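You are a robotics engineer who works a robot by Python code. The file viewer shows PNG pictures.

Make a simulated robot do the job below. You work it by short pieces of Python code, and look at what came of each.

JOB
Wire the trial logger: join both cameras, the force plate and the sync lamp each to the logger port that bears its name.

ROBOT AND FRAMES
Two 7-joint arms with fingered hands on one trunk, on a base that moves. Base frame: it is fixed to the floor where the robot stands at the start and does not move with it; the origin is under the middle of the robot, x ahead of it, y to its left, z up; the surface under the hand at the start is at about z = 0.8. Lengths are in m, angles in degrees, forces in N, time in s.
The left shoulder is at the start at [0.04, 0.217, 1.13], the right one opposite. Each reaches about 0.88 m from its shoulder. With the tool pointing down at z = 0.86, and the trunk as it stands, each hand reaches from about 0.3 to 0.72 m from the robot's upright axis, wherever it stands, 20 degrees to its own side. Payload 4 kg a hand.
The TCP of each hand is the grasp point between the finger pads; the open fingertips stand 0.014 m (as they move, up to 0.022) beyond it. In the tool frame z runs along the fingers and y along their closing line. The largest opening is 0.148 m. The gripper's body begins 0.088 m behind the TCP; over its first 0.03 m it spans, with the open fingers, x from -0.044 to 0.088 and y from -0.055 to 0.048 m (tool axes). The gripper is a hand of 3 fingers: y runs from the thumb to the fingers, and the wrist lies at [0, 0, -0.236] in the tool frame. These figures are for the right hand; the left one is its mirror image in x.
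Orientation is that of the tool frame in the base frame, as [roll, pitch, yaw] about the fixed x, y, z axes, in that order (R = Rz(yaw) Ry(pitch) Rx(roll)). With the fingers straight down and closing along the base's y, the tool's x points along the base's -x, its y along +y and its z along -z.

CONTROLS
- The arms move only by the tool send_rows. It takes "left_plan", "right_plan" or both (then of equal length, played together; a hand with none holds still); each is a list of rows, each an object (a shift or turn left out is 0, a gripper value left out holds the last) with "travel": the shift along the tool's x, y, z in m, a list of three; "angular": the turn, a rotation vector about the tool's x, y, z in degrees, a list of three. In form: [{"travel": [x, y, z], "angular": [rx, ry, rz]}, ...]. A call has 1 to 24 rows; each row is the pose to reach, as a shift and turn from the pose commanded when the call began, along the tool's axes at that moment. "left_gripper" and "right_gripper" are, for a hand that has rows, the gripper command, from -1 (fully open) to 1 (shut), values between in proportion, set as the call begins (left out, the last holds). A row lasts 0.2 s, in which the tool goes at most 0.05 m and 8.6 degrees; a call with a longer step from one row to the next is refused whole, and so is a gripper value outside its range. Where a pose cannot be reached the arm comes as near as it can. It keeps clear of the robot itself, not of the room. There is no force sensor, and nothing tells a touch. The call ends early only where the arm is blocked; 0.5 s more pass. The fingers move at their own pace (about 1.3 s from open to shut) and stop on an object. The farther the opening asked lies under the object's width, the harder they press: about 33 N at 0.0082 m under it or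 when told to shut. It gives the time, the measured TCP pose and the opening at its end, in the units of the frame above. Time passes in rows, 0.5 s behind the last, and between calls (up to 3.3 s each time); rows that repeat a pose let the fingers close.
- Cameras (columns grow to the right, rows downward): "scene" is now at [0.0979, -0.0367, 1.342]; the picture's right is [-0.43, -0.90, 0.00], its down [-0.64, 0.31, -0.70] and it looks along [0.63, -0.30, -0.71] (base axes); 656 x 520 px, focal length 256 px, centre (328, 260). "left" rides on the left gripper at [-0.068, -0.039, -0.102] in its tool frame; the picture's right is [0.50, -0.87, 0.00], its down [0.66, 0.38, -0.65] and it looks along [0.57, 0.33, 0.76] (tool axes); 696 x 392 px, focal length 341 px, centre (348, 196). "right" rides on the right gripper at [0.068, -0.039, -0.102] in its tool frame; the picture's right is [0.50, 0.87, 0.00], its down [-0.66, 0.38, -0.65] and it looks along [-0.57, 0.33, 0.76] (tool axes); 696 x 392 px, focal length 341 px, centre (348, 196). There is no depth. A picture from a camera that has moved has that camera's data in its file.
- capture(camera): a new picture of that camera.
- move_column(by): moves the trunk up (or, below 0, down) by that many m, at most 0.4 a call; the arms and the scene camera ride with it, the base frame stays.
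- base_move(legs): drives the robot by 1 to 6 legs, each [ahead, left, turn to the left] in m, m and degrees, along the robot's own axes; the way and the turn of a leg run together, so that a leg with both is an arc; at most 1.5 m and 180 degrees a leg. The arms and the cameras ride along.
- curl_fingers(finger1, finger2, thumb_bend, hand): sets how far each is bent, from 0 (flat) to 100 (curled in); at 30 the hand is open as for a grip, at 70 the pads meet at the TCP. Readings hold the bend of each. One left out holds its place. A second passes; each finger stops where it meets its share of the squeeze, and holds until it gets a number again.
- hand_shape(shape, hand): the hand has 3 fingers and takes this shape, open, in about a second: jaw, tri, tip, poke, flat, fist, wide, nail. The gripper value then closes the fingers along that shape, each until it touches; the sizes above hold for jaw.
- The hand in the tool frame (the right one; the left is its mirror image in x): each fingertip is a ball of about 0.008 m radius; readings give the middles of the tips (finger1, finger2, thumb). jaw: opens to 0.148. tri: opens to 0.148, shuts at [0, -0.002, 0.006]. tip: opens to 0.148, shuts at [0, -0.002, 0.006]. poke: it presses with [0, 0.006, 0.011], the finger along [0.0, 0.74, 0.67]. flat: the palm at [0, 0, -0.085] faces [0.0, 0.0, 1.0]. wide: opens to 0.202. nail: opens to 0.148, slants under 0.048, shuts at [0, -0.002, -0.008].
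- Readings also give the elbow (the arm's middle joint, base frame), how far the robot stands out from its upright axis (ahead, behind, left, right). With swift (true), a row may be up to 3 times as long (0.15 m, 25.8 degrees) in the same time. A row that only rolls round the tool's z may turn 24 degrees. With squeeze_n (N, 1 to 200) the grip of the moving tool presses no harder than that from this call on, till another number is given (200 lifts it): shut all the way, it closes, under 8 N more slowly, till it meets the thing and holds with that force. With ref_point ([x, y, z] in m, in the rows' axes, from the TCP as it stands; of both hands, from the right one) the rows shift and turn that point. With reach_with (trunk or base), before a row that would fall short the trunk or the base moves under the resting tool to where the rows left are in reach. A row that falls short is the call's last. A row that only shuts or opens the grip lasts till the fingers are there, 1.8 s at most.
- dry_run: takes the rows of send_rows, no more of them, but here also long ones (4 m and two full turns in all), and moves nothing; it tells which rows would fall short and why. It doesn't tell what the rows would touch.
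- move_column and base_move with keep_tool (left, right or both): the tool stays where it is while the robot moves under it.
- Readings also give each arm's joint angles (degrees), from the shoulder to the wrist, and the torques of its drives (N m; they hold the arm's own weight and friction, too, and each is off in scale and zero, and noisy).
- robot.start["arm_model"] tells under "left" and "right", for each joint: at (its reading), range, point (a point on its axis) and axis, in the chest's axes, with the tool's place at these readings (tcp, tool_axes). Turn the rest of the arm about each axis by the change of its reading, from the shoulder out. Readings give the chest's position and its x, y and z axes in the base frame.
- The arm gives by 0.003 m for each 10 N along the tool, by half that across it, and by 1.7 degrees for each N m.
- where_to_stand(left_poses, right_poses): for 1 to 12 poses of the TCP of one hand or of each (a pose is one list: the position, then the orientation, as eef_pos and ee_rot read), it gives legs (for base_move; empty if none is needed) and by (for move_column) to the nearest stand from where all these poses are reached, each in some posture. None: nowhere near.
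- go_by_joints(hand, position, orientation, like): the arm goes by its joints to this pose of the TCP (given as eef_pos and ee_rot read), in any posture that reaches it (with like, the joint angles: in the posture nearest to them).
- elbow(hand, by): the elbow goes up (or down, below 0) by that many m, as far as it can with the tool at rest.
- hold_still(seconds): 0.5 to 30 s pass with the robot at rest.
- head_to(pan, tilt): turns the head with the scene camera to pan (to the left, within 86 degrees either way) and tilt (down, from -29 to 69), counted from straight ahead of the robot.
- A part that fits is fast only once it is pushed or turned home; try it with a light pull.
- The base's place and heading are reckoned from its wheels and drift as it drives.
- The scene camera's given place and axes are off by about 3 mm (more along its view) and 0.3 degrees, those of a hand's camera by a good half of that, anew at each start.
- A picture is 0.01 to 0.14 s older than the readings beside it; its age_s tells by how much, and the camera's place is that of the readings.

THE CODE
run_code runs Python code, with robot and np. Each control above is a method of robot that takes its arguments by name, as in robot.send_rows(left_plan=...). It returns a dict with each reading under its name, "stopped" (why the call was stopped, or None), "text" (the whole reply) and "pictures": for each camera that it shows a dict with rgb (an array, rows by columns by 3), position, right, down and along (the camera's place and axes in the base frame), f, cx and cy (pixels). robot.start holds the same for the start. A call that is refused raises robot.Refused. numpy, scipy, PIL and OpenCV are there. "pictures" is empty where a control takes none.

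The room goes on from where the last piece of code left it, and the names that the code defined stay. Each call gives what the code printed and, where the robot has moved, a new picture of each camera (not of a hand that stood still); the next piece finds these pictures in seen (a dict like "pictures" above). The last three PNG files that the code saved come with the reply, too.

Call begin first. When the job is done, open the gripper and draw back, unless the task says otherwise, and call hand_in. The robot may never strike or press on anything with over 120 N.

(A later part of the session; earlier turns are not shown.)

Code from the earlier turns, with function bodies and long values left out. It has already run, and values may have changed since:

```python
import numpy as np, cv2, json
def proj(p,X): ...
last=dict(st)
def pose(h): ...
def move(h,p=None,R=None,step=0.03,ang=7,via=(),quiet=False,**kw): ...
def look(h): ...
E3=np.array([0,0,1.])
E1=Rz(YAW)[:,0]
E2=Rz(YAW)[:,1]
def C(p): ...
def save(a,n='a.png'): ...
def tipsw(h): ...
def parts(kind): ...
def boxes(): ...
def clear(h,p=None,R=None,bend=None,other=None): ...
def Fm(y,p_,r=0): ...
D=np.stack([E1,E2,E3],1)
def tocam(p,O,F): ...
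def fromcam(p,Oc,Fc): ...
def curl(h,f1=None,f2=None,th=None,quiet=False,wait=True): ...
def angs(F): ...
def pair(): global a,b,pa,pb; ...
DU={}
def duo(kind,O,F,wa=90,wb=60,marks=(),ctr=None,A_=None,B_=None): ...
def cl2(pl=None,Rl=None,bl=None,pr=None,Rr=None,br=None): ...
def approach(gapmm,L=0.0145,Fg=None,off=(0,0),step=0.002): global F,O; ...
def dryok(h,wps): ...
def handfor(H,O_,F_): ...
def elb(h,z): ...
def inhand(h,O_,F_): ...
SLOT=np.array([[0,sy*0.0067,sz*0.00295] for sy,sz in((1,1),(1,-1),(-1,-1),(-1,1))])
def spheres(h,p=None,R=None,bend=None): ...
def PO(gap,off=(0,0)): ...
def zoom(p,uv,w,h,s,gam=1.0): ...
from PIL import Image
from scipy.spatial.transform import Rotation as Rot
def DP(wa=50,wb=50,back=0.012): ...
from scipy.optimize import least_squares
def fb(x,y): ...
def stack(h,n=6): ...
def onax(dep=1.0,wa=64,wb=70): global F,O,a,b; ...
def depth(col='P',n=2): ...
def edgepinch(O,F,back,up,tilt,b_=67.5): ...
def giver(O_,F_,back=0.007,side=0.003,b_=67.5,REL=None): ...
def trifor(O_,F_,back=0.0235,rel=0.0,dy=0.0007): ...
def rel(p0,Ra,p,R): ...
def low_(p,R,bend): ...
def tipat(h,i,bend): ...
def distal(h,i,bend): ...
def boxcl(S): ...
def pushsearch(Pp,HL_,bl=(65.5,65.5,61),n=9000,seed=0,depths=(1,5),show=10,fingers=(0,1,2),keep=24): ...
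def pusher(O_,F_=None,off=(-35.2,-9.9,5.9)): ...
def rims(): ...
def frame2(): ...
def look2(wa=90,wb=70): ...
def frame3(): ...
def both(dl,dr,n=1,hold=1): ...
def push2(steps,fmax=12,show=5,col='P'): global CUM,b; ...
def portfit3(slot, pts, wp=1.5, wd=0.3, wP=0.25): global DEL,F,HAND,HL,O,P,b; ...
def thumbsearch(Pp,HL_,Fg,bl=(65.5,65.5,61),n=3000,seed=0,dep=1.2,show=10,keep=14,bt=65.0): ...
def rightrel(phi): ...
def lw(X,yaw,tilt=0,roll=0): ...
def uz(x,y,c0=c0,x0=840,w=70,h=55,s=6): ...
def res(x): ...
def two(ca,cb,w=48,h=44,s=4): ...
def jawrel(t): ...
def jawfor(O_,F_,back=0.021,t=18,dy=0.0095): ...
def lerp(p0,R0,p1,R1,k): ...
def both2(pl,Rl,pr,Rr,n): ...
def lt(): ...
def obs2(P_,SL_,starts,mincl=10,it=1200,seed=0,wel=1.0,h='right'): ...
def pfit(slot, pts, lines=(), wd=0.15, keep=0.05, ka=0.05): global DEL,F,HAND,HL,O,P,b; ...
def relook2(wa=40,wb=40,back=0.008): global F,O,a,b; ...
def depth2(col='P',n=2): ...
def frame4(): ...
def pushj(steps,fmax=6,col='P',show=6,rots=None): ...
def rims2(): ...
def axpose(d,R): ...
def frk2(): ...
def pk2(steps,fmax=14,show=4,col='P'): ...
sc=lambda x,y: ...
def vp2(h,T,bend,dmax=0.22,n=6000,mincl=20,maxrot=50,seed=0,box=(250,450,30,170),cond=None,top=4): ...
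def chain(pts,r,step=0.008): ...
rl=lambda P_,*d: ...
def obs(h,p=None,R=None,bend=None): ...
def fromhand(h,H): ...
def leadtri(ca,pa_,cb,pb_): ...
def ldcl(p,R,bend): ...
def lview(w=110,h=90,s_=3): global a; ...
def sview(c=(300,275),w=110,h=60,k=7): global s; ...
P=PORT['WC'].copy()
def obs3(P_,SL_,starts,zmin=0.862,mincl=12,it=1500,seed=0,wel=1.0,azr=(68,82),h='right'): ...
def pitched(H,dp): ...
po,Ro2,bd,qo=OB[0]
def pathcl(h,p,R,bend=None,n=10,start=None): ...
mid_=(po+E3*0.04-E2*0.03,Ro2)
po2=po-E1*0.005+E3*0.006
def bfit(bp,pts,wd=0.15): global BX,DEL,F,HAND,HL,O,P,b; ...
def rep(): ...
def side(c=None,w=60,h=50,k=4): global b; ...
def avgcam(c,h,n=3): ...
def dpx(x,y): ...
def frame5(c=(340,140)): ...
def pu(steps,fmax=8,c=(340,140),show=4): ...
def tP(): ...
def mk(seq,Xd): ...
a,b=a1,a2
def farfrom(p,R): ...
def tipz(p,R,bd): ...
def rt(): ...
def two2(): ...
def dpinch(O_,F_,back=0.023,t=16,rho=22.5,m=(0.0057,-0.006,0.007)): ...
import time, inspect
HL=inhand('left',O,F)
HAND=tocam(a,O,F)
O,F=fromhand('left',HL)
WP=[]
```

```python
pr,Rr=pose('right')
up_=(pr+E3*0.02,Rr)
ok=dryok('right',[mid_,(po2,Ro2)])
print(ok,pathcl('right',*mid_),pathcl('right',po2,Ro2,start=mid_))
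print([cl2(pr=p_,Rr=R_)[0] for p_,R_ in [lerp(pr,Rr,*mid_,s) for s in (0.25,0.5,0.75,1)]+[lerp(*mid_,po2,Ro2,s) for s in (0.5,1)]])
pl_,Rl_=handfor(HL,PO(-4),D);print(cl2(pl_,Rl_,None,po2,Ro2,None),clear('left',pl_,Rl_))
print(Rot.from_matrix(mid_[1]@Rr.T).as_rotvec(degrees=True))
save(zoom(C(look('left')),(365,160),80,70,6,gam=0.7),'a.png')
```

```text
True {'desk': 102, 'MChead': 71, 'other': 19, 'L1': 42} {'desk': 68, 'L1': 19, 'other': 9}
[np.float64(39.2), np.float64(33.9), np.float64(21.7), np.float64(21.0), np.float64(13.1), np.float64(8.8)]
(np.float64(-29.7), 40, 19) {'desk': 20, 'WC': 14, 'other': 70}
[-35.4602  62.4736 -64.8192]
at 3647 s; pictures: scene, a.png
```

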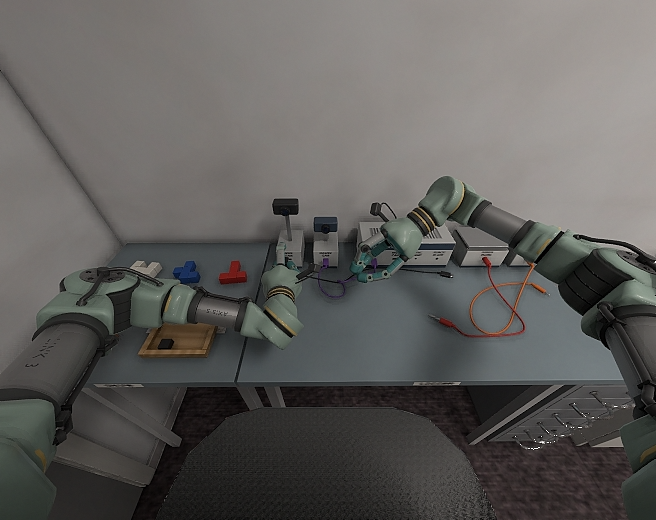

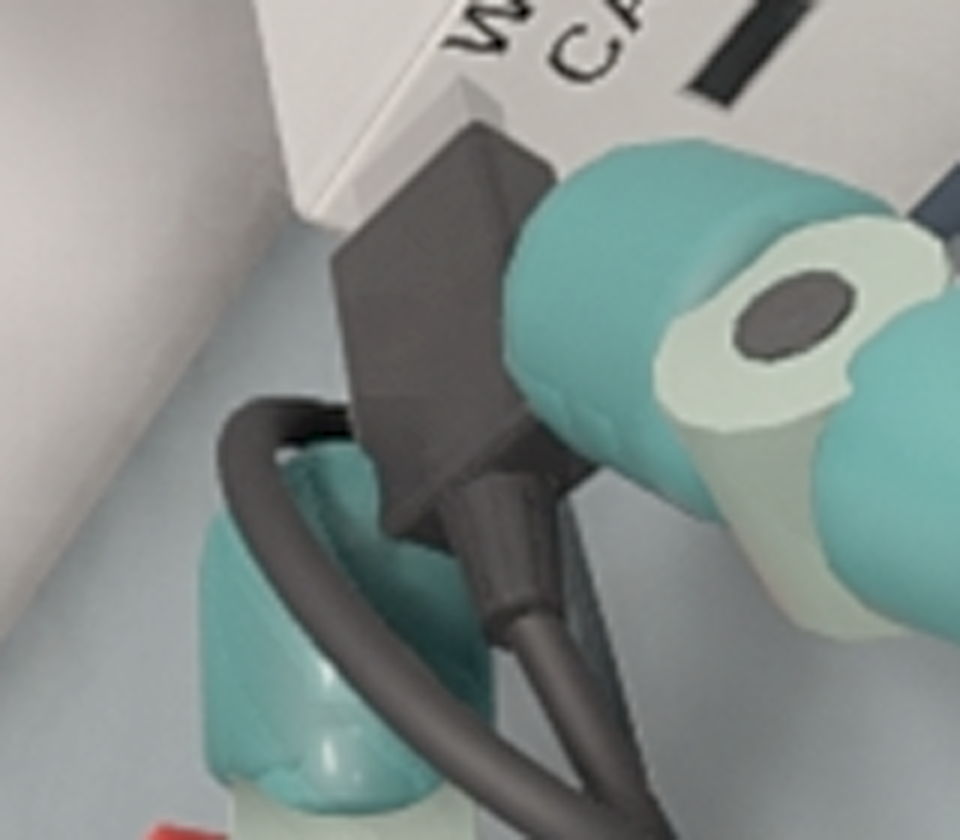

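```python
def sfit(cam,pts,wo=0.15,wa=0.03):
    global O,F,HL,HAND
    a0=angs(F);O0=O.copy()
    def res(x):
        O_=O0+x[:3]*1e-3;F_=Fm(*x[3:])
        return np.concatenate([proj(cam,O_+F_@(np.array(X)*1e-3))-np.array(u) for u,X in pts]+[x[:3]*wo,(x[3:]-a0)*wa])
    s=least_squares(res,np.r_[0,0,0,a0]);x=s.x;O=O0+x[:3]*1e-3;F=Fm(*x[3:]);HL=inhand('left',O,F);HAND=tocam(cam,O,F)
    print('res',np.round(s.fun[:-6],1),'dO',np.round(x[:3]@D,1),'ypr',np.round(x[3:],1));print('left tips',np.round((tipsw('left')-O)@F*1e3,1).tolist())
a=C(look('left'));O,F=fromcam(a,*HAND);print(angs(F))
zp=lambda x,y,c=(365,160),w=80,h=70,s=6:(c[0]-w+x/s,c[1]-h+y/s)
sfit(a,[(zp(463,75),(9.8,-6,2.25)),(zp(350,190),(9.8,6,2.25)),(zp(478,122),(0,-7.5,3.5)),(zp(332,262),(0,7.5,3.5)),(zp(552,168),(0,-7.5,-3.5)),(zp(388,535),(-28,7.5,3.5)),(zp(528,625),(-38,0,0)),(zp(598,468),(-28,-7.5,-3.5))])
rep()
SL_=np.vstack([spheres('left',*handfor(HL,PO(g),D),None) for g in (-5,10,25)]+[spheres('left',*handfor(HL,PO(35,(0,45)),D),None)])
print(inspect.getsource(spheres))
out=obs3(P,SL_,[(po2-E2*0.03,Ro2,(68,68,68)),(po2-E2*0.04+E1*0.01,Ro2,(68,68,68)),(po2-E2*0.04,Ro2,(72,72,72))],zmin=0.862)
```

```text
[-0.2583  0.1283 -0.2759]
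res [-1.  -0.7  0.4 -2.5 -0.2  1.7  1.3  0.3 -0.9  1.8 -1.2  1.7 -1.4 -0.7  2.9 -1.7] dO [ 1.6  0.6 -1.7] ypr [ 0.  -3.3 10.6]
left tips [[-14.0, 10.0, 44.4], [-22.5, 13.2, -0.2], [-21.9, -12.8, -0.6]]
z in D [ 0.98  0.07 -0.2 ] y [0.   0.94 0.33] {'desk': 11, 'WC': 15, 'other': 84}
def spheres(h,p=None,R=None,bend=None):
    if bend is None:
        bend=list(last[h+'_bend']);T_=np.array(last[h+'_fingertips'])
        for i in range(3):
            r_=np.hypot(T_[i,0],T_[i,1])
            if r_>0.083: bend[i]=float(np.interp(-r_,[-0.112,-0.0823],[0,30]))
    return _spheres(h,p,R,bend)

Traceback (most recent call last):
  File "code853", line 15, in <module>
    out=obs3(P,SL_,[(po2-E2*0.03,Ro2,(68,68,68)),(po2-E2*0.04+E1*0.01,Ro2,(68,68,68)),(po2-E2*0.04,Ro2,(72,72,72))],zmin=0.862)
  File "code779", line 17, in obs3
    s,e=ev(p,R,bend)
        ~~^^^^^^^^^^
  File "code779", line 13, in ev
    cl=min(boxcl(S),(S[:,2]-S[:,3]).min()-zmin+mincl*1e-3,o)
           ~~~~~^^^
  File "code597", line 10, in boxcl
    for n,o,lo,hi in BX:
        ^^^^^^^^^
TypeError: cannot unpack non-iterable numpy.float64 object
at 3648 s; pictures: scene
```

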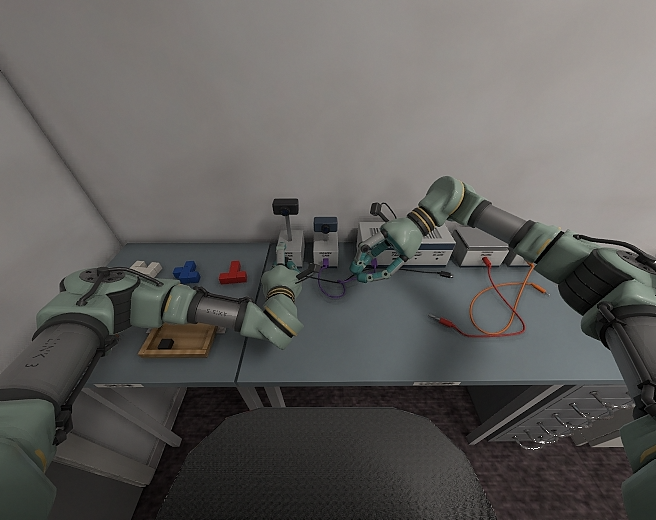

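```python
def boxcl(S):
    m=1
    for n,o,lo,hi in BXS:
        X=(S[:,:3]-o)@D
        m=min(m,(np.linalg.norm(np.maximum(np.maximum(lo-X,X-hi),0),axis=1)-S[:,3]).min())
    return m
BXS=boxes()
for bb in BXS: print(bb)
out=obs3(P,SL_,[(po2-E2*0.03,Ro2,(68,68,68)),(po2-E2*0.04+E1*0.01,Ro2,(68,68,68)),(po2-E2*0.04,Ro2,(72,72,72))],zmin=0.862)
print(np.round(Ro2.T@D,2), np.round((SL_[[40,41,42]][:,:3]-P)@D,3))
```

```text
('WC', array([0.7231, 0.1313, 0.8416]), array([ 0.   , -0.036, -0.05 ]), array([0.11 , 0.036, 0.029]))
('MC', array([0.7139, 0.0215, 0.8412]), array([ 0.   , -0.036, -0.05 ]), array([0.11 , 0.036, 0.029]))
('L1', array([ 0.6998, -0.1215,  0.8412]), array([ 0.   , -0.229, -0.05 ]), array([0.11 , 0.037, 0.059]))
('FP', array([ 0.6721, -0.4574,  0.8404]), array([ 0.   , -0.061, -0.05 ]), array([0.11 , 0.061, 0.042]))
('SL', array([ 0.6604, -0.5815,  0.8398]), array([ 0.   , -0.031, -0.05 ]), array([0.11 , 0.031, 0.029]))
('WChead', array([0.7231, 0.1313, 0.8416]), array([ 0.015, -0.04 ,  0.   ]), array([0.08, 0.04, 0.21]))
('MChead', array([0.7139, 0.0215, 0.8412]), array([ 0.015, -0.04 ,  0.   ]), array([0.08 , 0.04 , 0.125]))
('bulb', array([ 0.6604, -0.5815,  0.8398]), array([ 0.02, -0.02,  0.  ]), array([0.08 , 0.02 , 0.068]))
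201 [0.6   0.021 0.882] (68, 68, 68) d 0.245 az 81 el 17 [81. 56.] cl 12 z [-0.23  0.6  -0.77] [ 80.  18. -86.  57. -86.  90.  -6.] 0.0 41
193 [0.603 0.023 0.883] (68, 68, 68) d 0.242 az 81 el 11 [82. 59.] cl 12 z [-0.32  0.71 -0.63] [ 78.  14. -84.  41. -80. 101. -15.] 0.0 37
195 [0.601 0.025 0.878] (72, 72, 72) d 0.240 az 81 el 14 [81. 57.] cl 12 z [-0.25  0.65 -0.72] [ 79.  17. -84.  53. -83.  91.  -8.] 0.0 40
[[ 0.08 -0.81 -0.58]
 [-0.96 -0.21  0.16]
 [-0.25  0.55 -0.8 ]] [[-0.126 -0.072  0.084]
 [-0.152 -0.079  0.094]
 [-0.139 -0.052  0.068]]
at 3648 s; pictures: none, as the robot has not moved
```

```python
po3,Ro3=out[1][:2]
mid3=(po3+E3*0.04-E2*0.025-E1*0.01,Ro3)
pr,Rr=pose('right')
ok=dryok('right',[mid3,(po3,Ro3)])
c1,c2=pathcl('right',*mid3),pathcl('right',po3,Ro3,start=mid3)
print(ok,c1,c2)
if ok and min(c1.values())>15 and min(c2.values())>8:
    move('right',*mid3,step=0.02,ang=5);move('right',po3,Ro3,step=0.01)
    O,F=fromcam(C(look('left')),*HAND)
    move('left',*handfor(HL,PO(30,(0,20)),D),step=0.005,ang=2)
    move('left',*handfor(HL,PO(14,(0,0)),D),step=0.005,ang=2)
    pair();O,F=fromcam(a,*HAND);DP(wa=60,wb=40)
```

```text
True {'desk': 100, 'MChead': 81, 'other': 32, 'L1': 28} {'desk': 60, 'L1': 12, 'other': 30}
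right at [0.5897 0.0007 0.924 ] err mm [-0.9  1.8  1. ] deg [-0.2  0.1  0.2] q [83.6, 21.1, -89.9, 53.3, -71.8, 96.9, -9.6]
right at [0.6047 0.0206 0.8832] err mm [ 1.9 -2.3  0.2] deg [-0.2 -0.3 -0.2] q [80.3, 15.1, -90.5, 44.0, -72.2, 96.4, -14.0]
left at [0.6536 0.1447 0.8613] err mm [-0.4  0.3 -3.3] deg [ 0.4  0.1 -0. ] q [69.6, 27.5, -108.5, 109.5, 19.6, -109.6, -145.4]
left at [0.6707 0.1436 0.8457] err mm [0.8 0.6 1.1] deg [-0.1  0.2  0. ] q [69.7, 26.1, -110.0, 104.1, 17.2, -104.7, -144.7]
at 3659 s; pictures: scene, right, left, a.png
```

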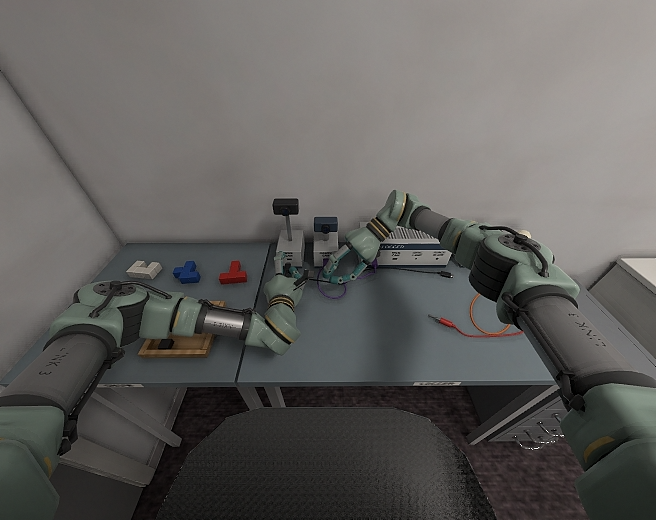

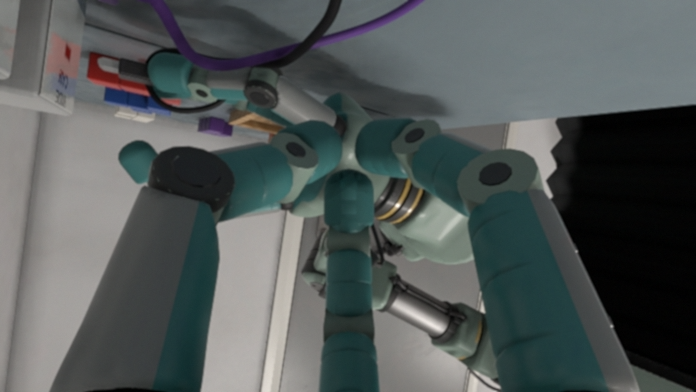

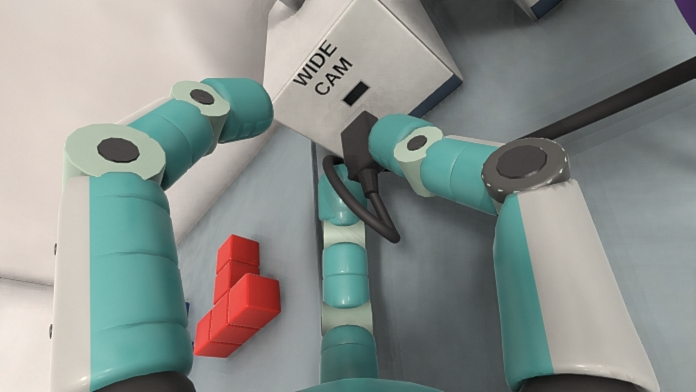

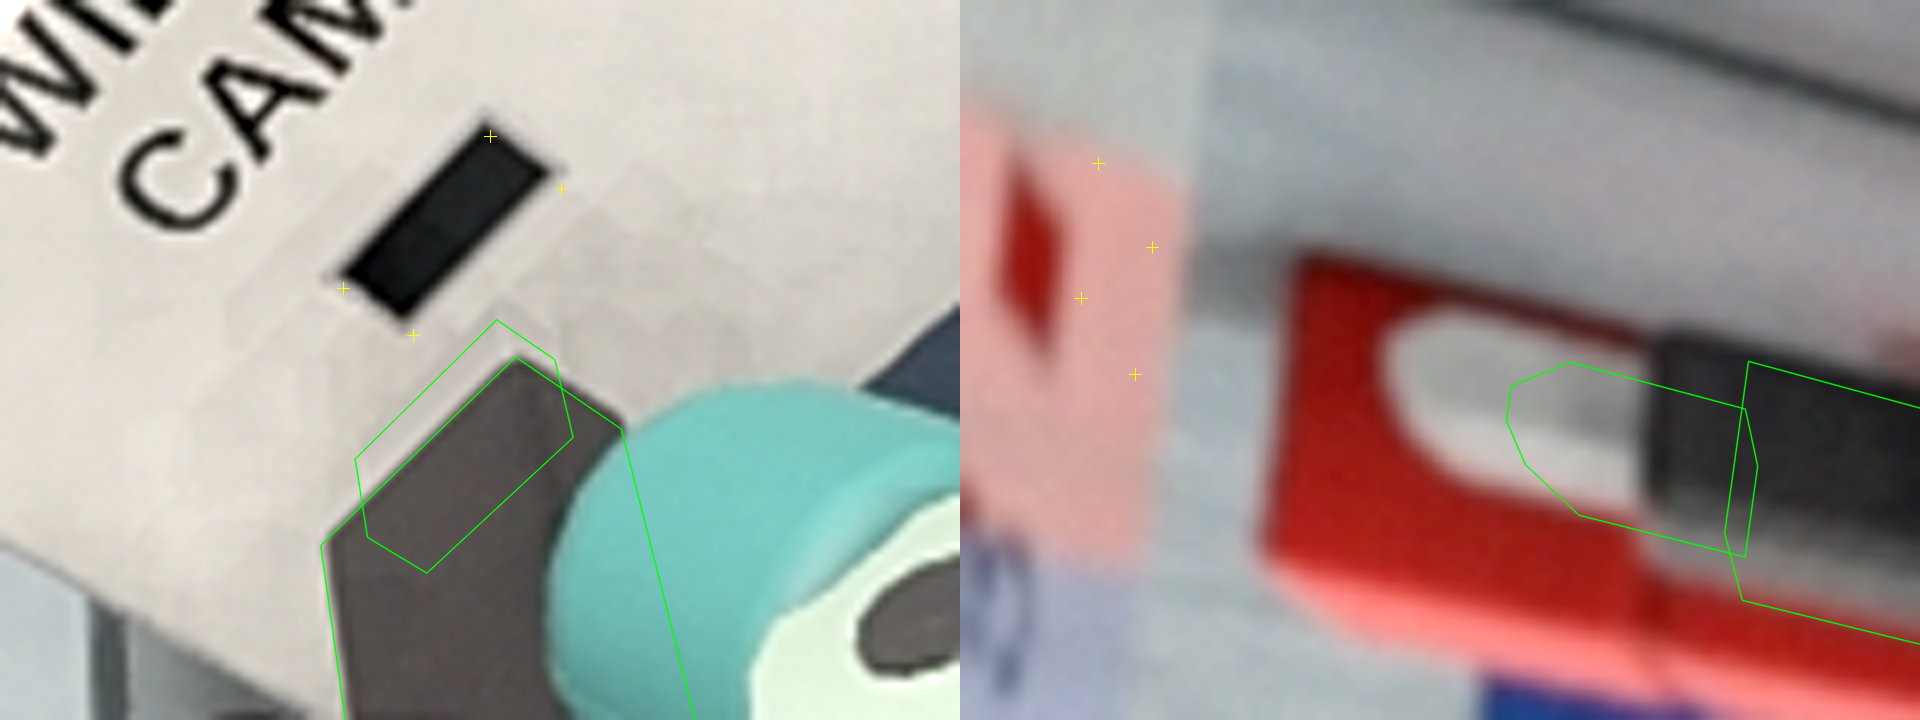

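```python
duo('U',O,F,wa=60,wb=60,marks=list(P+SLOT@D.T),ctr=P-E1*0.026)
A1=np.array(Image.open('a.png')) if 'Image' in globals() else None
print(SLOT)
```

```text
[[ 0.      0.0067  0.0029]
 [ 0.      0.0067 -0.0029]
 [ 0.     -0.0067 -0.0029]
 [ 0.     -0.0067  0.0029]]
at 3659 s; pictures: a.png
```

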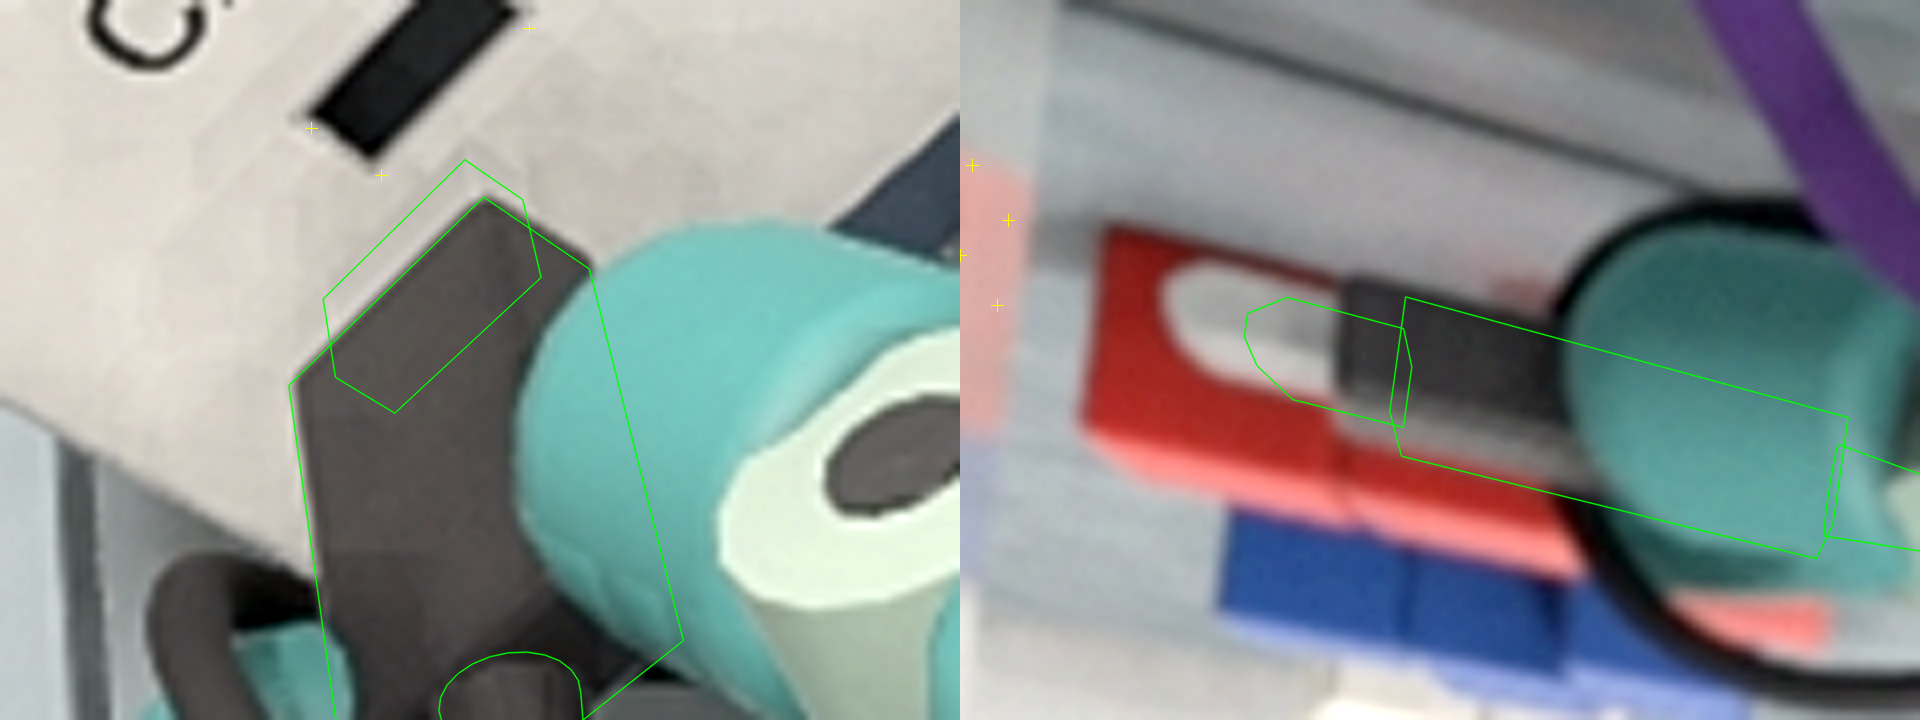

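```python
l2=[(dpx(1400,287),(0,-7.7,-3.7)),(dpx(1560,319),(0,-7.7,-3.7)),(dpx(1400,452),(0,7.7,3.7)),(dpx(1560,484),(0,7.7,3.7)),(dpx(312,560),(0,7.7,3.7))]
DP(wa=60,wb=40)
def idpx(c,u):
    # inverse of dpx
    x0=0 if c=='a' else DU['off']
    u0=dpx(x0+10,10)[1];u1=dpx(x0+110,110)[1]
    return (x0+10+(u[0]-u0[0])/(u1[0]-u0[0])*100,10+(u[1]-u0[1])/(u1[1]-u0[1])*100)
lines=[(*idpx(*cu),X,(1,0,0)) for cu,X in l2]
slot=[(487,122,(-1,1)),(552,172,(-1,-1)),(403,321,(1,-1)),(338,273,(1,1)),(1015,150,(-1,-1)),(1000,288,(-1,1)),(1065,225,(1,-1)),(1048,358,(1,1))]
pts=[(517,357,(0,-7.5,3.5)),(328,543,(0,7.5,3.5)),(625,420,(0,-7.5,-3.5)),(1660,327,(0,-7.5,-3.5)),(1643,490,(0,-7.5,3.5)),(1655,572,(0,7.5,3.5)),(1385,365,(10.3,-5,0),0.5)]
pfit(slot,pts,lines)
DP(wa=60,wb=40)
```

```text
res [-0.3 -0.7  0.8 -0.1  0.3  0.5 -0.8  0.4 -0.4 -0.5 -0.7 -0.4  0.5  0.5  0.5  0.3  0.8  0.4 -0.6 -1.2 -1.4  0.7 -0.1  0.4  0.2 -0.3  0.3 -0.4 -0.4 -0.2 -0.1
  1.  -0.5 -0.1 -0.8] 
d [-6.7  2.9  2.4] dP [-4.8 -2.6  3.8] dO [-3.8 -2.3  3. ] ypr [-1.2  2.4  2.6] tip rel port [-13.5   0.8   1.7]
left tips [[-7.3, 14.4, 40.2], [-17.3, 15.5, -4.0], [-16.8, -10.6, -3.3]]
at 3659 s; pictures: a.png
```

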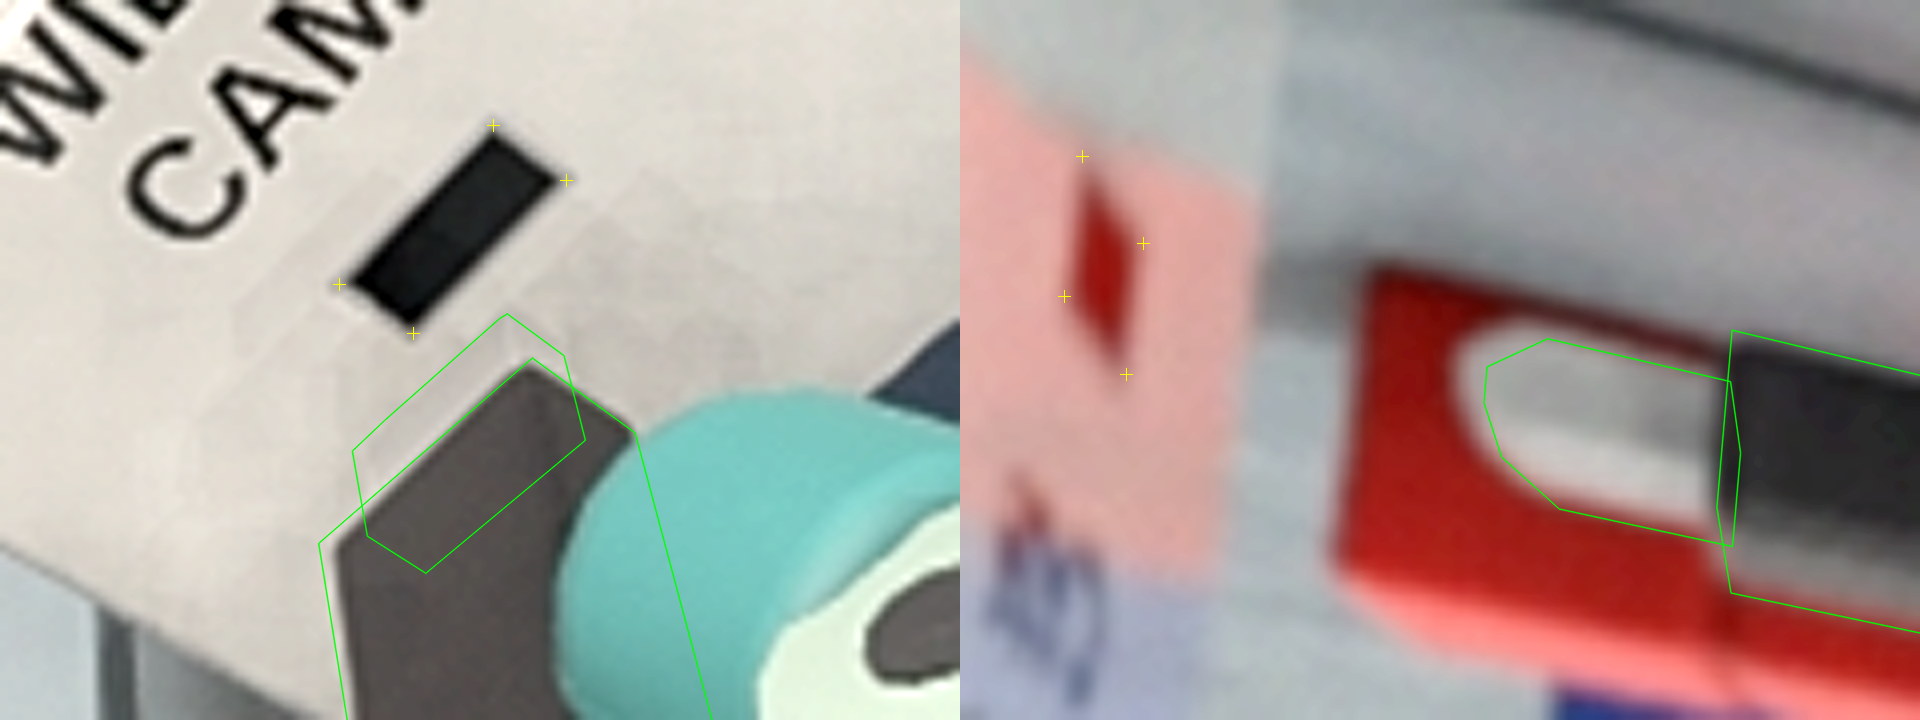

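```python
print(np.round(F[:,0]@D,3))
approach(4.5,L=0.010,Fg=D)
relook2(wa=40,wb=40)
```

```text
[ 0.999 -0.021  0.042]
move [ 8.5 -0.8 -1.7] [-2.6  2.4  1.1]
at 3661 s; pictures: scene, left, a.png
```

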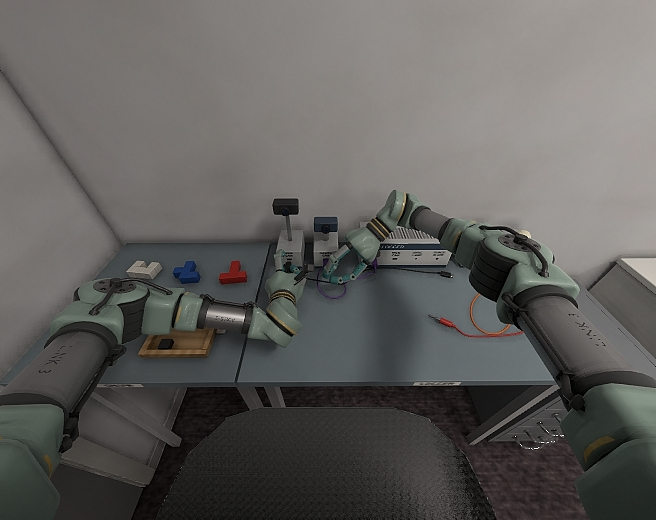

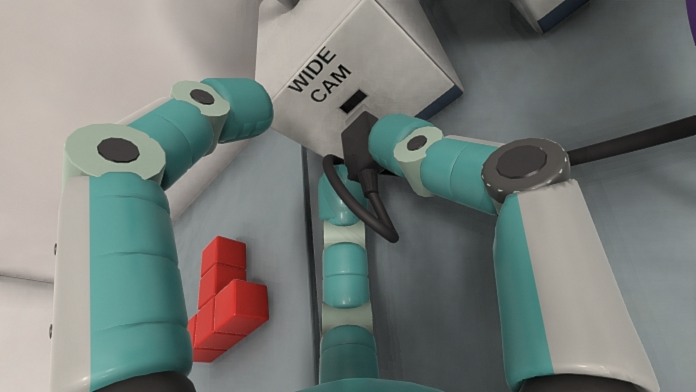

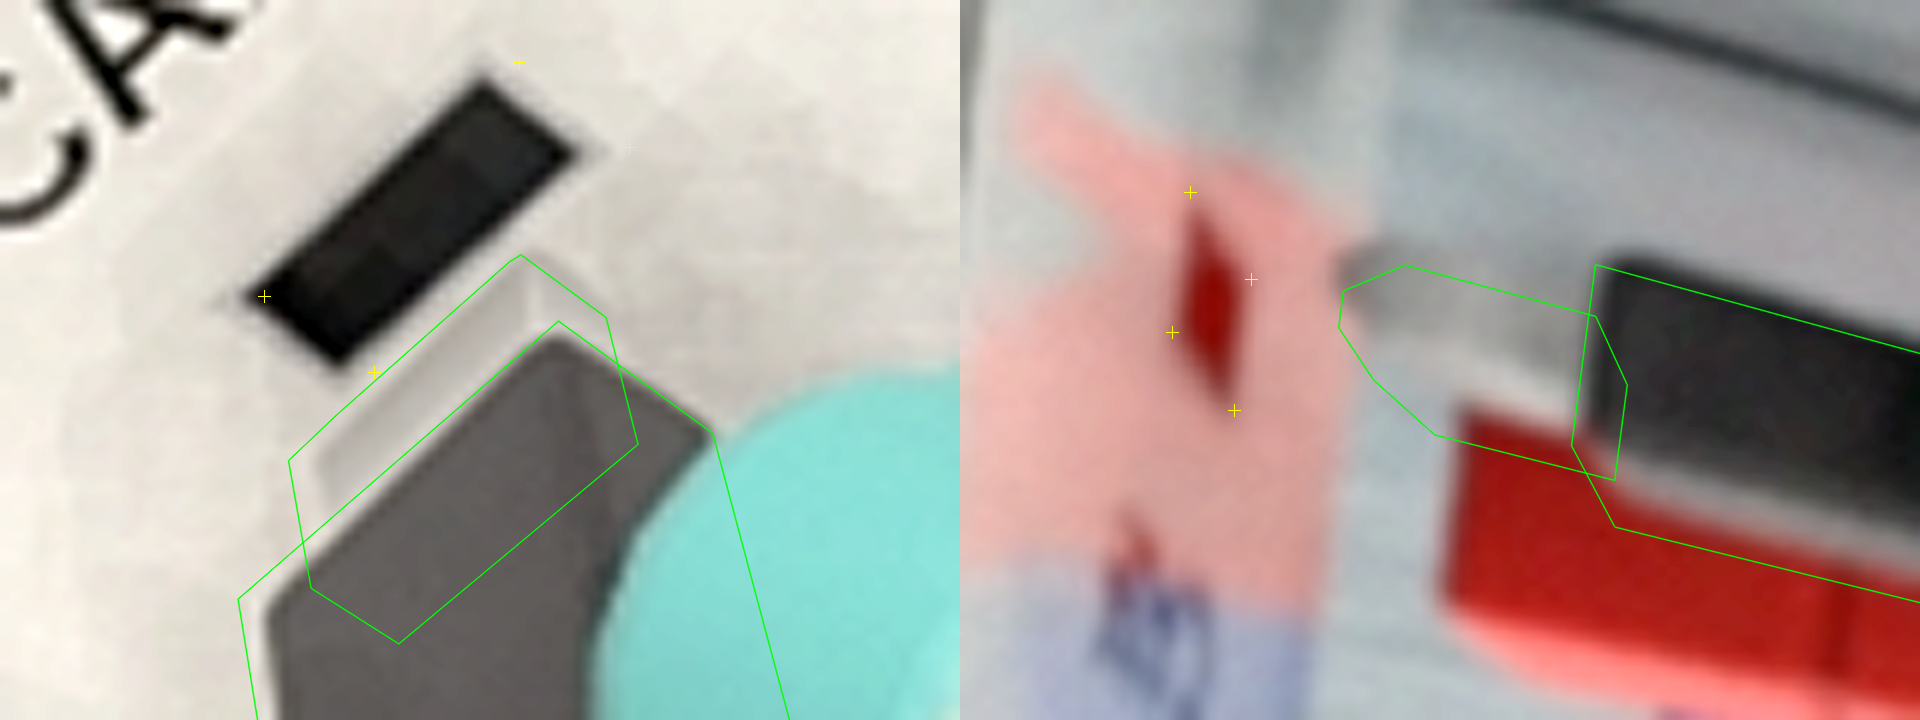

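```python
slot=[(483,75,(-1,1)),(582,153,(-1,-1)),(338,370,(1,-1)),(242,297,(1,1)),(1192,198,(-1,-1)),(1178,335,(-1,1)),(1246,280,(1,-1)),(1230,405,(1,1))]
pts=[(553,335,(0,-7.5,3.5)),(264,610,(0,7.5,3.5)),(712,430,(0,-7.5,-3.5)),(525,255,(10.2,-6,2.25)),(308,458,(10.2,6,2.25)),(1603,252,(0,-7.5,-3.5)),(1585,432,(0,-7.5,3.5)),(1612,505,(0,7.5,3.5))]
lines=[(1660,252,(0,-7.7,-3.7),(1,0,0)),(1910,322,(0,-7.7,-3.7),(1,0,0)),(1660,512,(0,7.7,3.7),(1,0,0)),(1910,578,(0,7.7,3.7),(1,0,0)),(278,712,(0,7.6,3.6),(1,0,0))]
pfit(slot,pts,lines,wd=0.05,keep=0.02)
DP(wa=40,wb=40,back=0.008)
```

```text
res [ 0.1 -0.2  0.8  0.3  0.5  0.5 -0.5  0.4 -0.4 -0.3 -0.8  0.2  0.3  0.3  0.1  1.   0.8  0.9  0.6  0.2 -1.4  1.7 -0.8 -2.1 -1.2 -1.6  0.7 -0.5 -0.9 -2.4  2.2
 -1.   0.5  1.9 -0.8  0.4 -0.7] 
d [ 4.1  6.5 -2.3] dP [ 2.7  2.3 -1.1] dO [ 2.2  1.6 -2.5] ypr [ 3.6 -4.2  0.6] tip rel port [-4.7  1.8 -2.8]
left tips [[-14.8, 12.6, 41.9], [-21.2, 13.7, -2.9], [-22.4, -12.4, -2.0]]
at 3661 s; pictures: a.png
```

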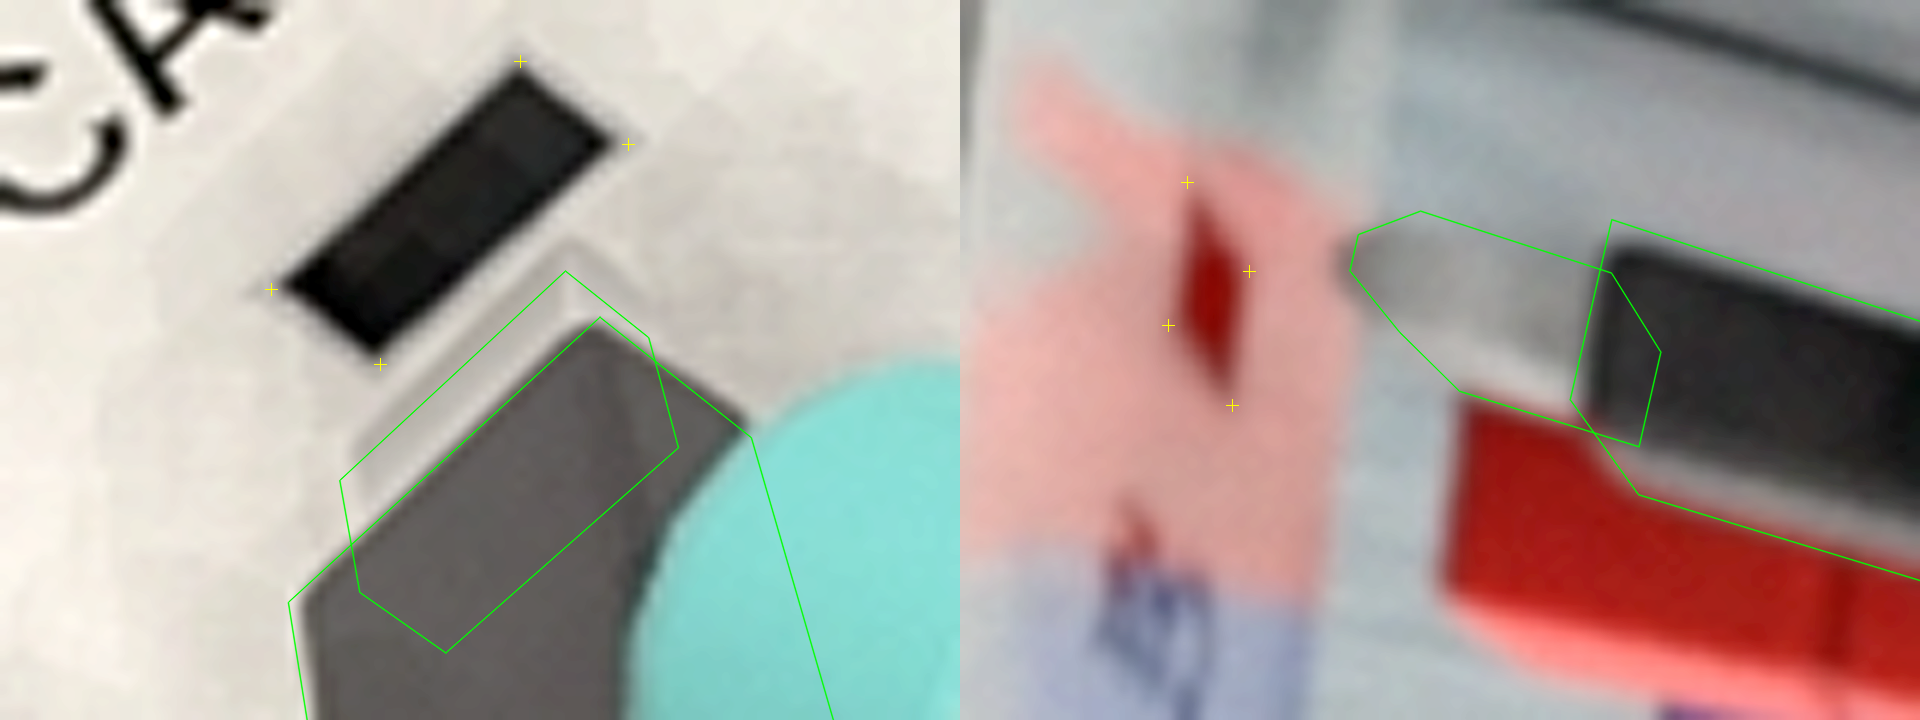

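```python
print(np.round(parts('U')[0]*1e3,1).tolist(),np.round(parts('U')[1]*1e3,1).tolist())
slot=[(520,64,(-1,1)),(620,143,(-1,-1)),(377,359,(1,-1)),(278,287,(1,1)),(1190,188,(-1,-1)),(1174,326,(-1,1)),(1246,271,(1,-1)),(1230,398,(1,1))]
pts=[(591,320,(0,-7.6,3.6)),(300,602,(0,7.6,3.6)),(753,422,(0,-7.6,-3.6)),(566,243,(8.5,-6,2.25),0.7),(347,447,(8.5,6,2.25),0.7),(1608,240,(0,-7.6,-3.6)),(1585,422,(0,-7.6,3.6)),(1618,492,(0,7.6,3.6),0.5)]
lines=[(1660,244,(0,-7.7,-3.7),(1,0,0)),(1910,318,(0,-7.7,-3.7),(1,0,0)),(1660,500,(0,7.7,3.7),(1,0,0)),(1910,568,(0,7.7,3.7),(1,0,0)),(316,712,(0,7.6,3.6),(1,0,0))]
F=Fm(0,0,0)
pfit(slot,pts,lines,wd=0.1,keep=0.05,ka=0.15)
DP(wa=40,wb=40,back=0.008)
```

```text
[[0.0, 8.0, 4.0], [0.0, 8.0, -4.0], [0.0, -8.0, -4.0], [0.0, -8.0, 4.0], [-28.0, 8.0, 4.0], [-28.0, 8.0, -4.0], [-28.0, -8.0, -4.0], [-28.0, -8.0, 4.0]] [[0.0, 6.0, 2.2], [0.0, 6.0, -2.2], [0.0, -6.0, -2.2], [0.0, -6.0, 2.2], [6.8, 6.0, 2.2], [6.8, 6.0, -2.2], [6.8, -6.0, -2.2], [6.8, -6.0, 2.2], [9.0, 4.5, 0.8], [9.0, 4.5, -0.8], [9.0, -4.5, -0.8], [9.0, -4.5, 0.8]]
res [ 0.  -0.4  0.8  0.   0.2  0.6 -0.8  0.3 -0.3 -0.5 -0.5  0.   0.3  0.1  0.2  0.8  0.7  0.5  0.2 -0.4 -1.1  0.6 -0.5 -0.9 -0.9 -0.5  0.5 -0.1 -0.1 -1.3  0.8
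 -0.2  0.6  0.8 -0.4 -0.2 -0.6] 
d [-0.9  2.6  0.4] dP [-1.7 -0.8  1.2] dO [-1.6 -1.1  1.5] ypr [ 1.8 -2.1 -0.5] tip rel port [-4.6  1.2 -2.2]
left tips [[-11.8, 12.5, 41.2], [-20.0, 14.2, -3.3], [-20.4, -12.0, -2.7]]
at 3661 s; pictures: a.png
```

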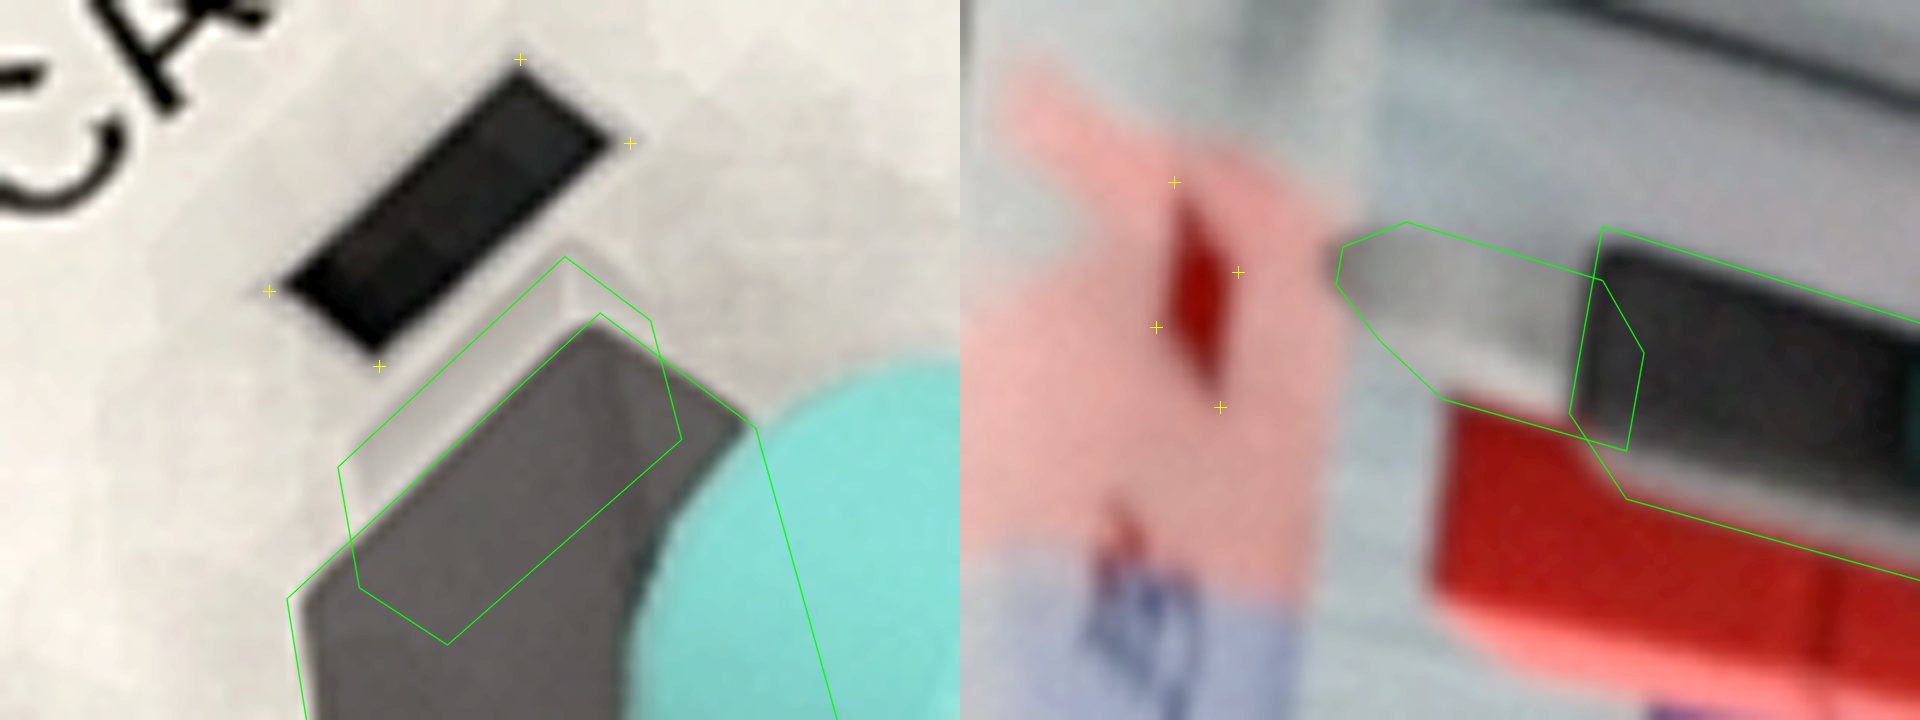

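```python
approach(1.8,L=0.0098,Fg=Fm(0.5,-0.3,0))
relook2(wa=40,wb=40)
print('tip',np.round((O+F[:,0]*0.0098-P)@D*1e3,1),np.round(angs(F),1))
```

```text
move [ 2.5 -1.3  2.2] [ 0.5 -1.8 -1.4]
tip [-3.1 -1.3  0.4] [ 0.5 -0.2 -0.1]
at 3666 s; pictures: scene, left, a.png
```

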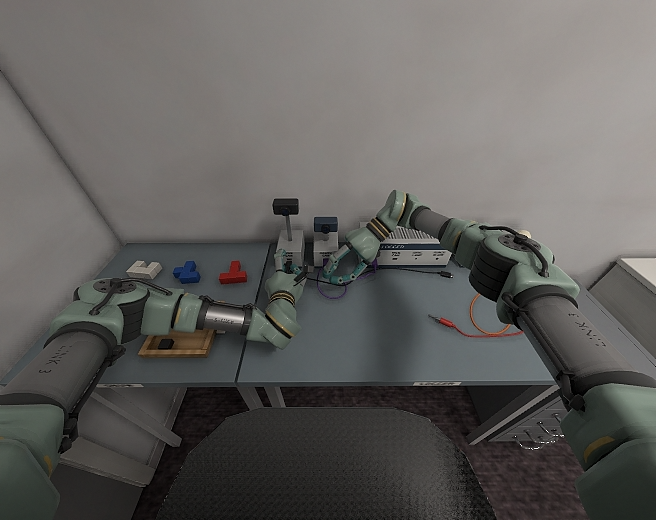

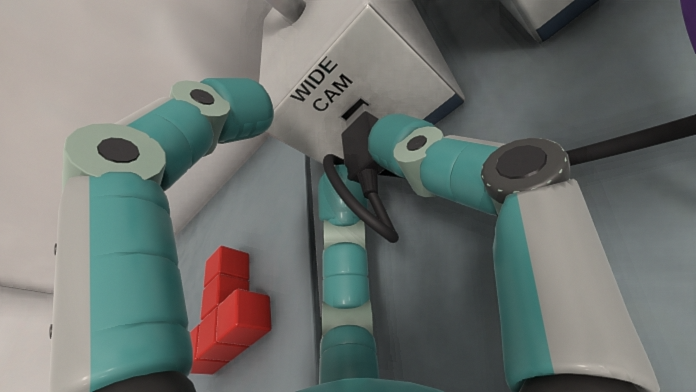

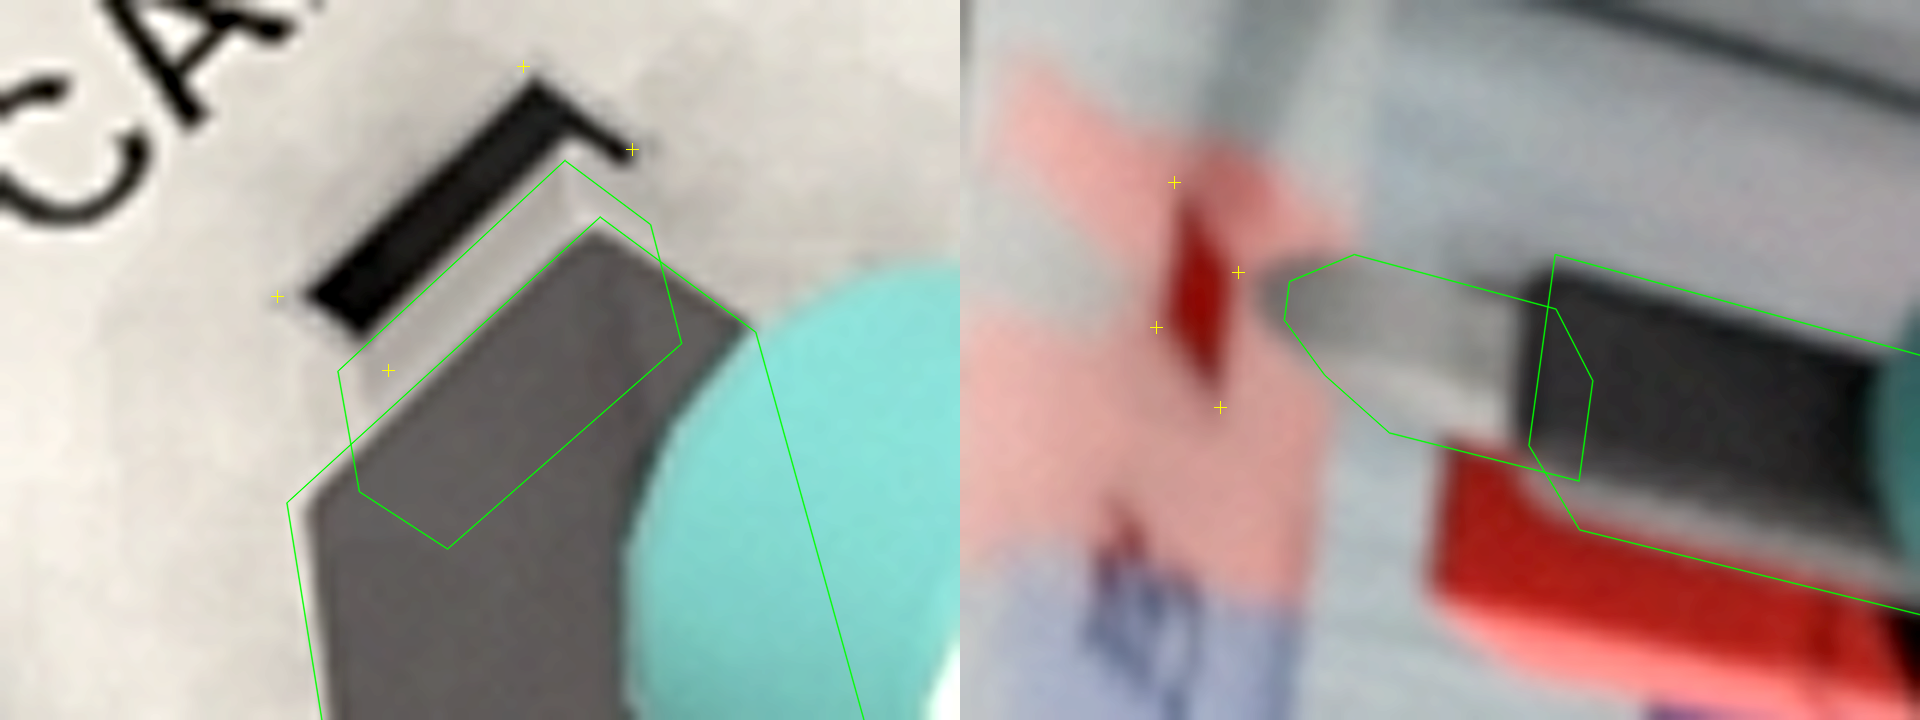

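```python
slot=[(535,76,(-1,1)),(642,155,(-1,-1)),(303,293,(1,1)),(1178,188,(-1,-1)),(1162,326,(-1,1)),(1234,271,(1,-1)),(1218,398,(1,1))]
pts=[(595,228,(0,-7.6,3.6)),(304,508,(0,7.6,3.6)),(754,327,(0,-7.6,-3.6)),(1538,265,(0,-7.6,-3.6)),(1515,452,(0,-7.6,3.6)),(1553,520,(0,7.6,3.6),0.5)]
lines=[(1600,276,(0,-7.7,-3.7),(1,0,0)),(1860,348,(0,-7.7,-3.7),(1,0,0)),(1620,532,(0,7.7,3.7),(1,0,0)),(1880,596,(0,7.7,3.7),(1,0,0)),(330,712,(0,7.6,3.6),(1,0,0))]
pfit(slot,pts,lines,wd=0.2,keep=0.1,ka=0.2)
print((a['position']-P)@D,(b['position']-P)@D)
DP(wa=40,wb=40,back=0.008)
```

```text
res [ 0.3 -0.6  0.6 -0.1 -1.1  0.7 -0.2 -0.7 -0.4 -0.1  0.4 -0.1  0.3  0.7  0.3  0.3 -0.  -0.6 -1.   0.4  0.   0.1  0.2 -1.   0.2 -0.3  0.5  0.4 -0.  -0.  -0.6] 
d [-1.2  0.7  0.1] dP [-1.5 -0.9  0.4] dO [-0.7 -0.4  0.5] ypr [-0.7  0.3 -1.1] tip rel port [-2.6 -1.   0.5]
left tips [[-9.2, 12.9, 42.4], [-17.7, 14.3, -2.5], [-17.6, -11.0, -1.9]]
[-0.1239 -0.0583  0.0803] [-0.0401 -0.2245  0.0471]
at 3666 s; pictures: a.png
```

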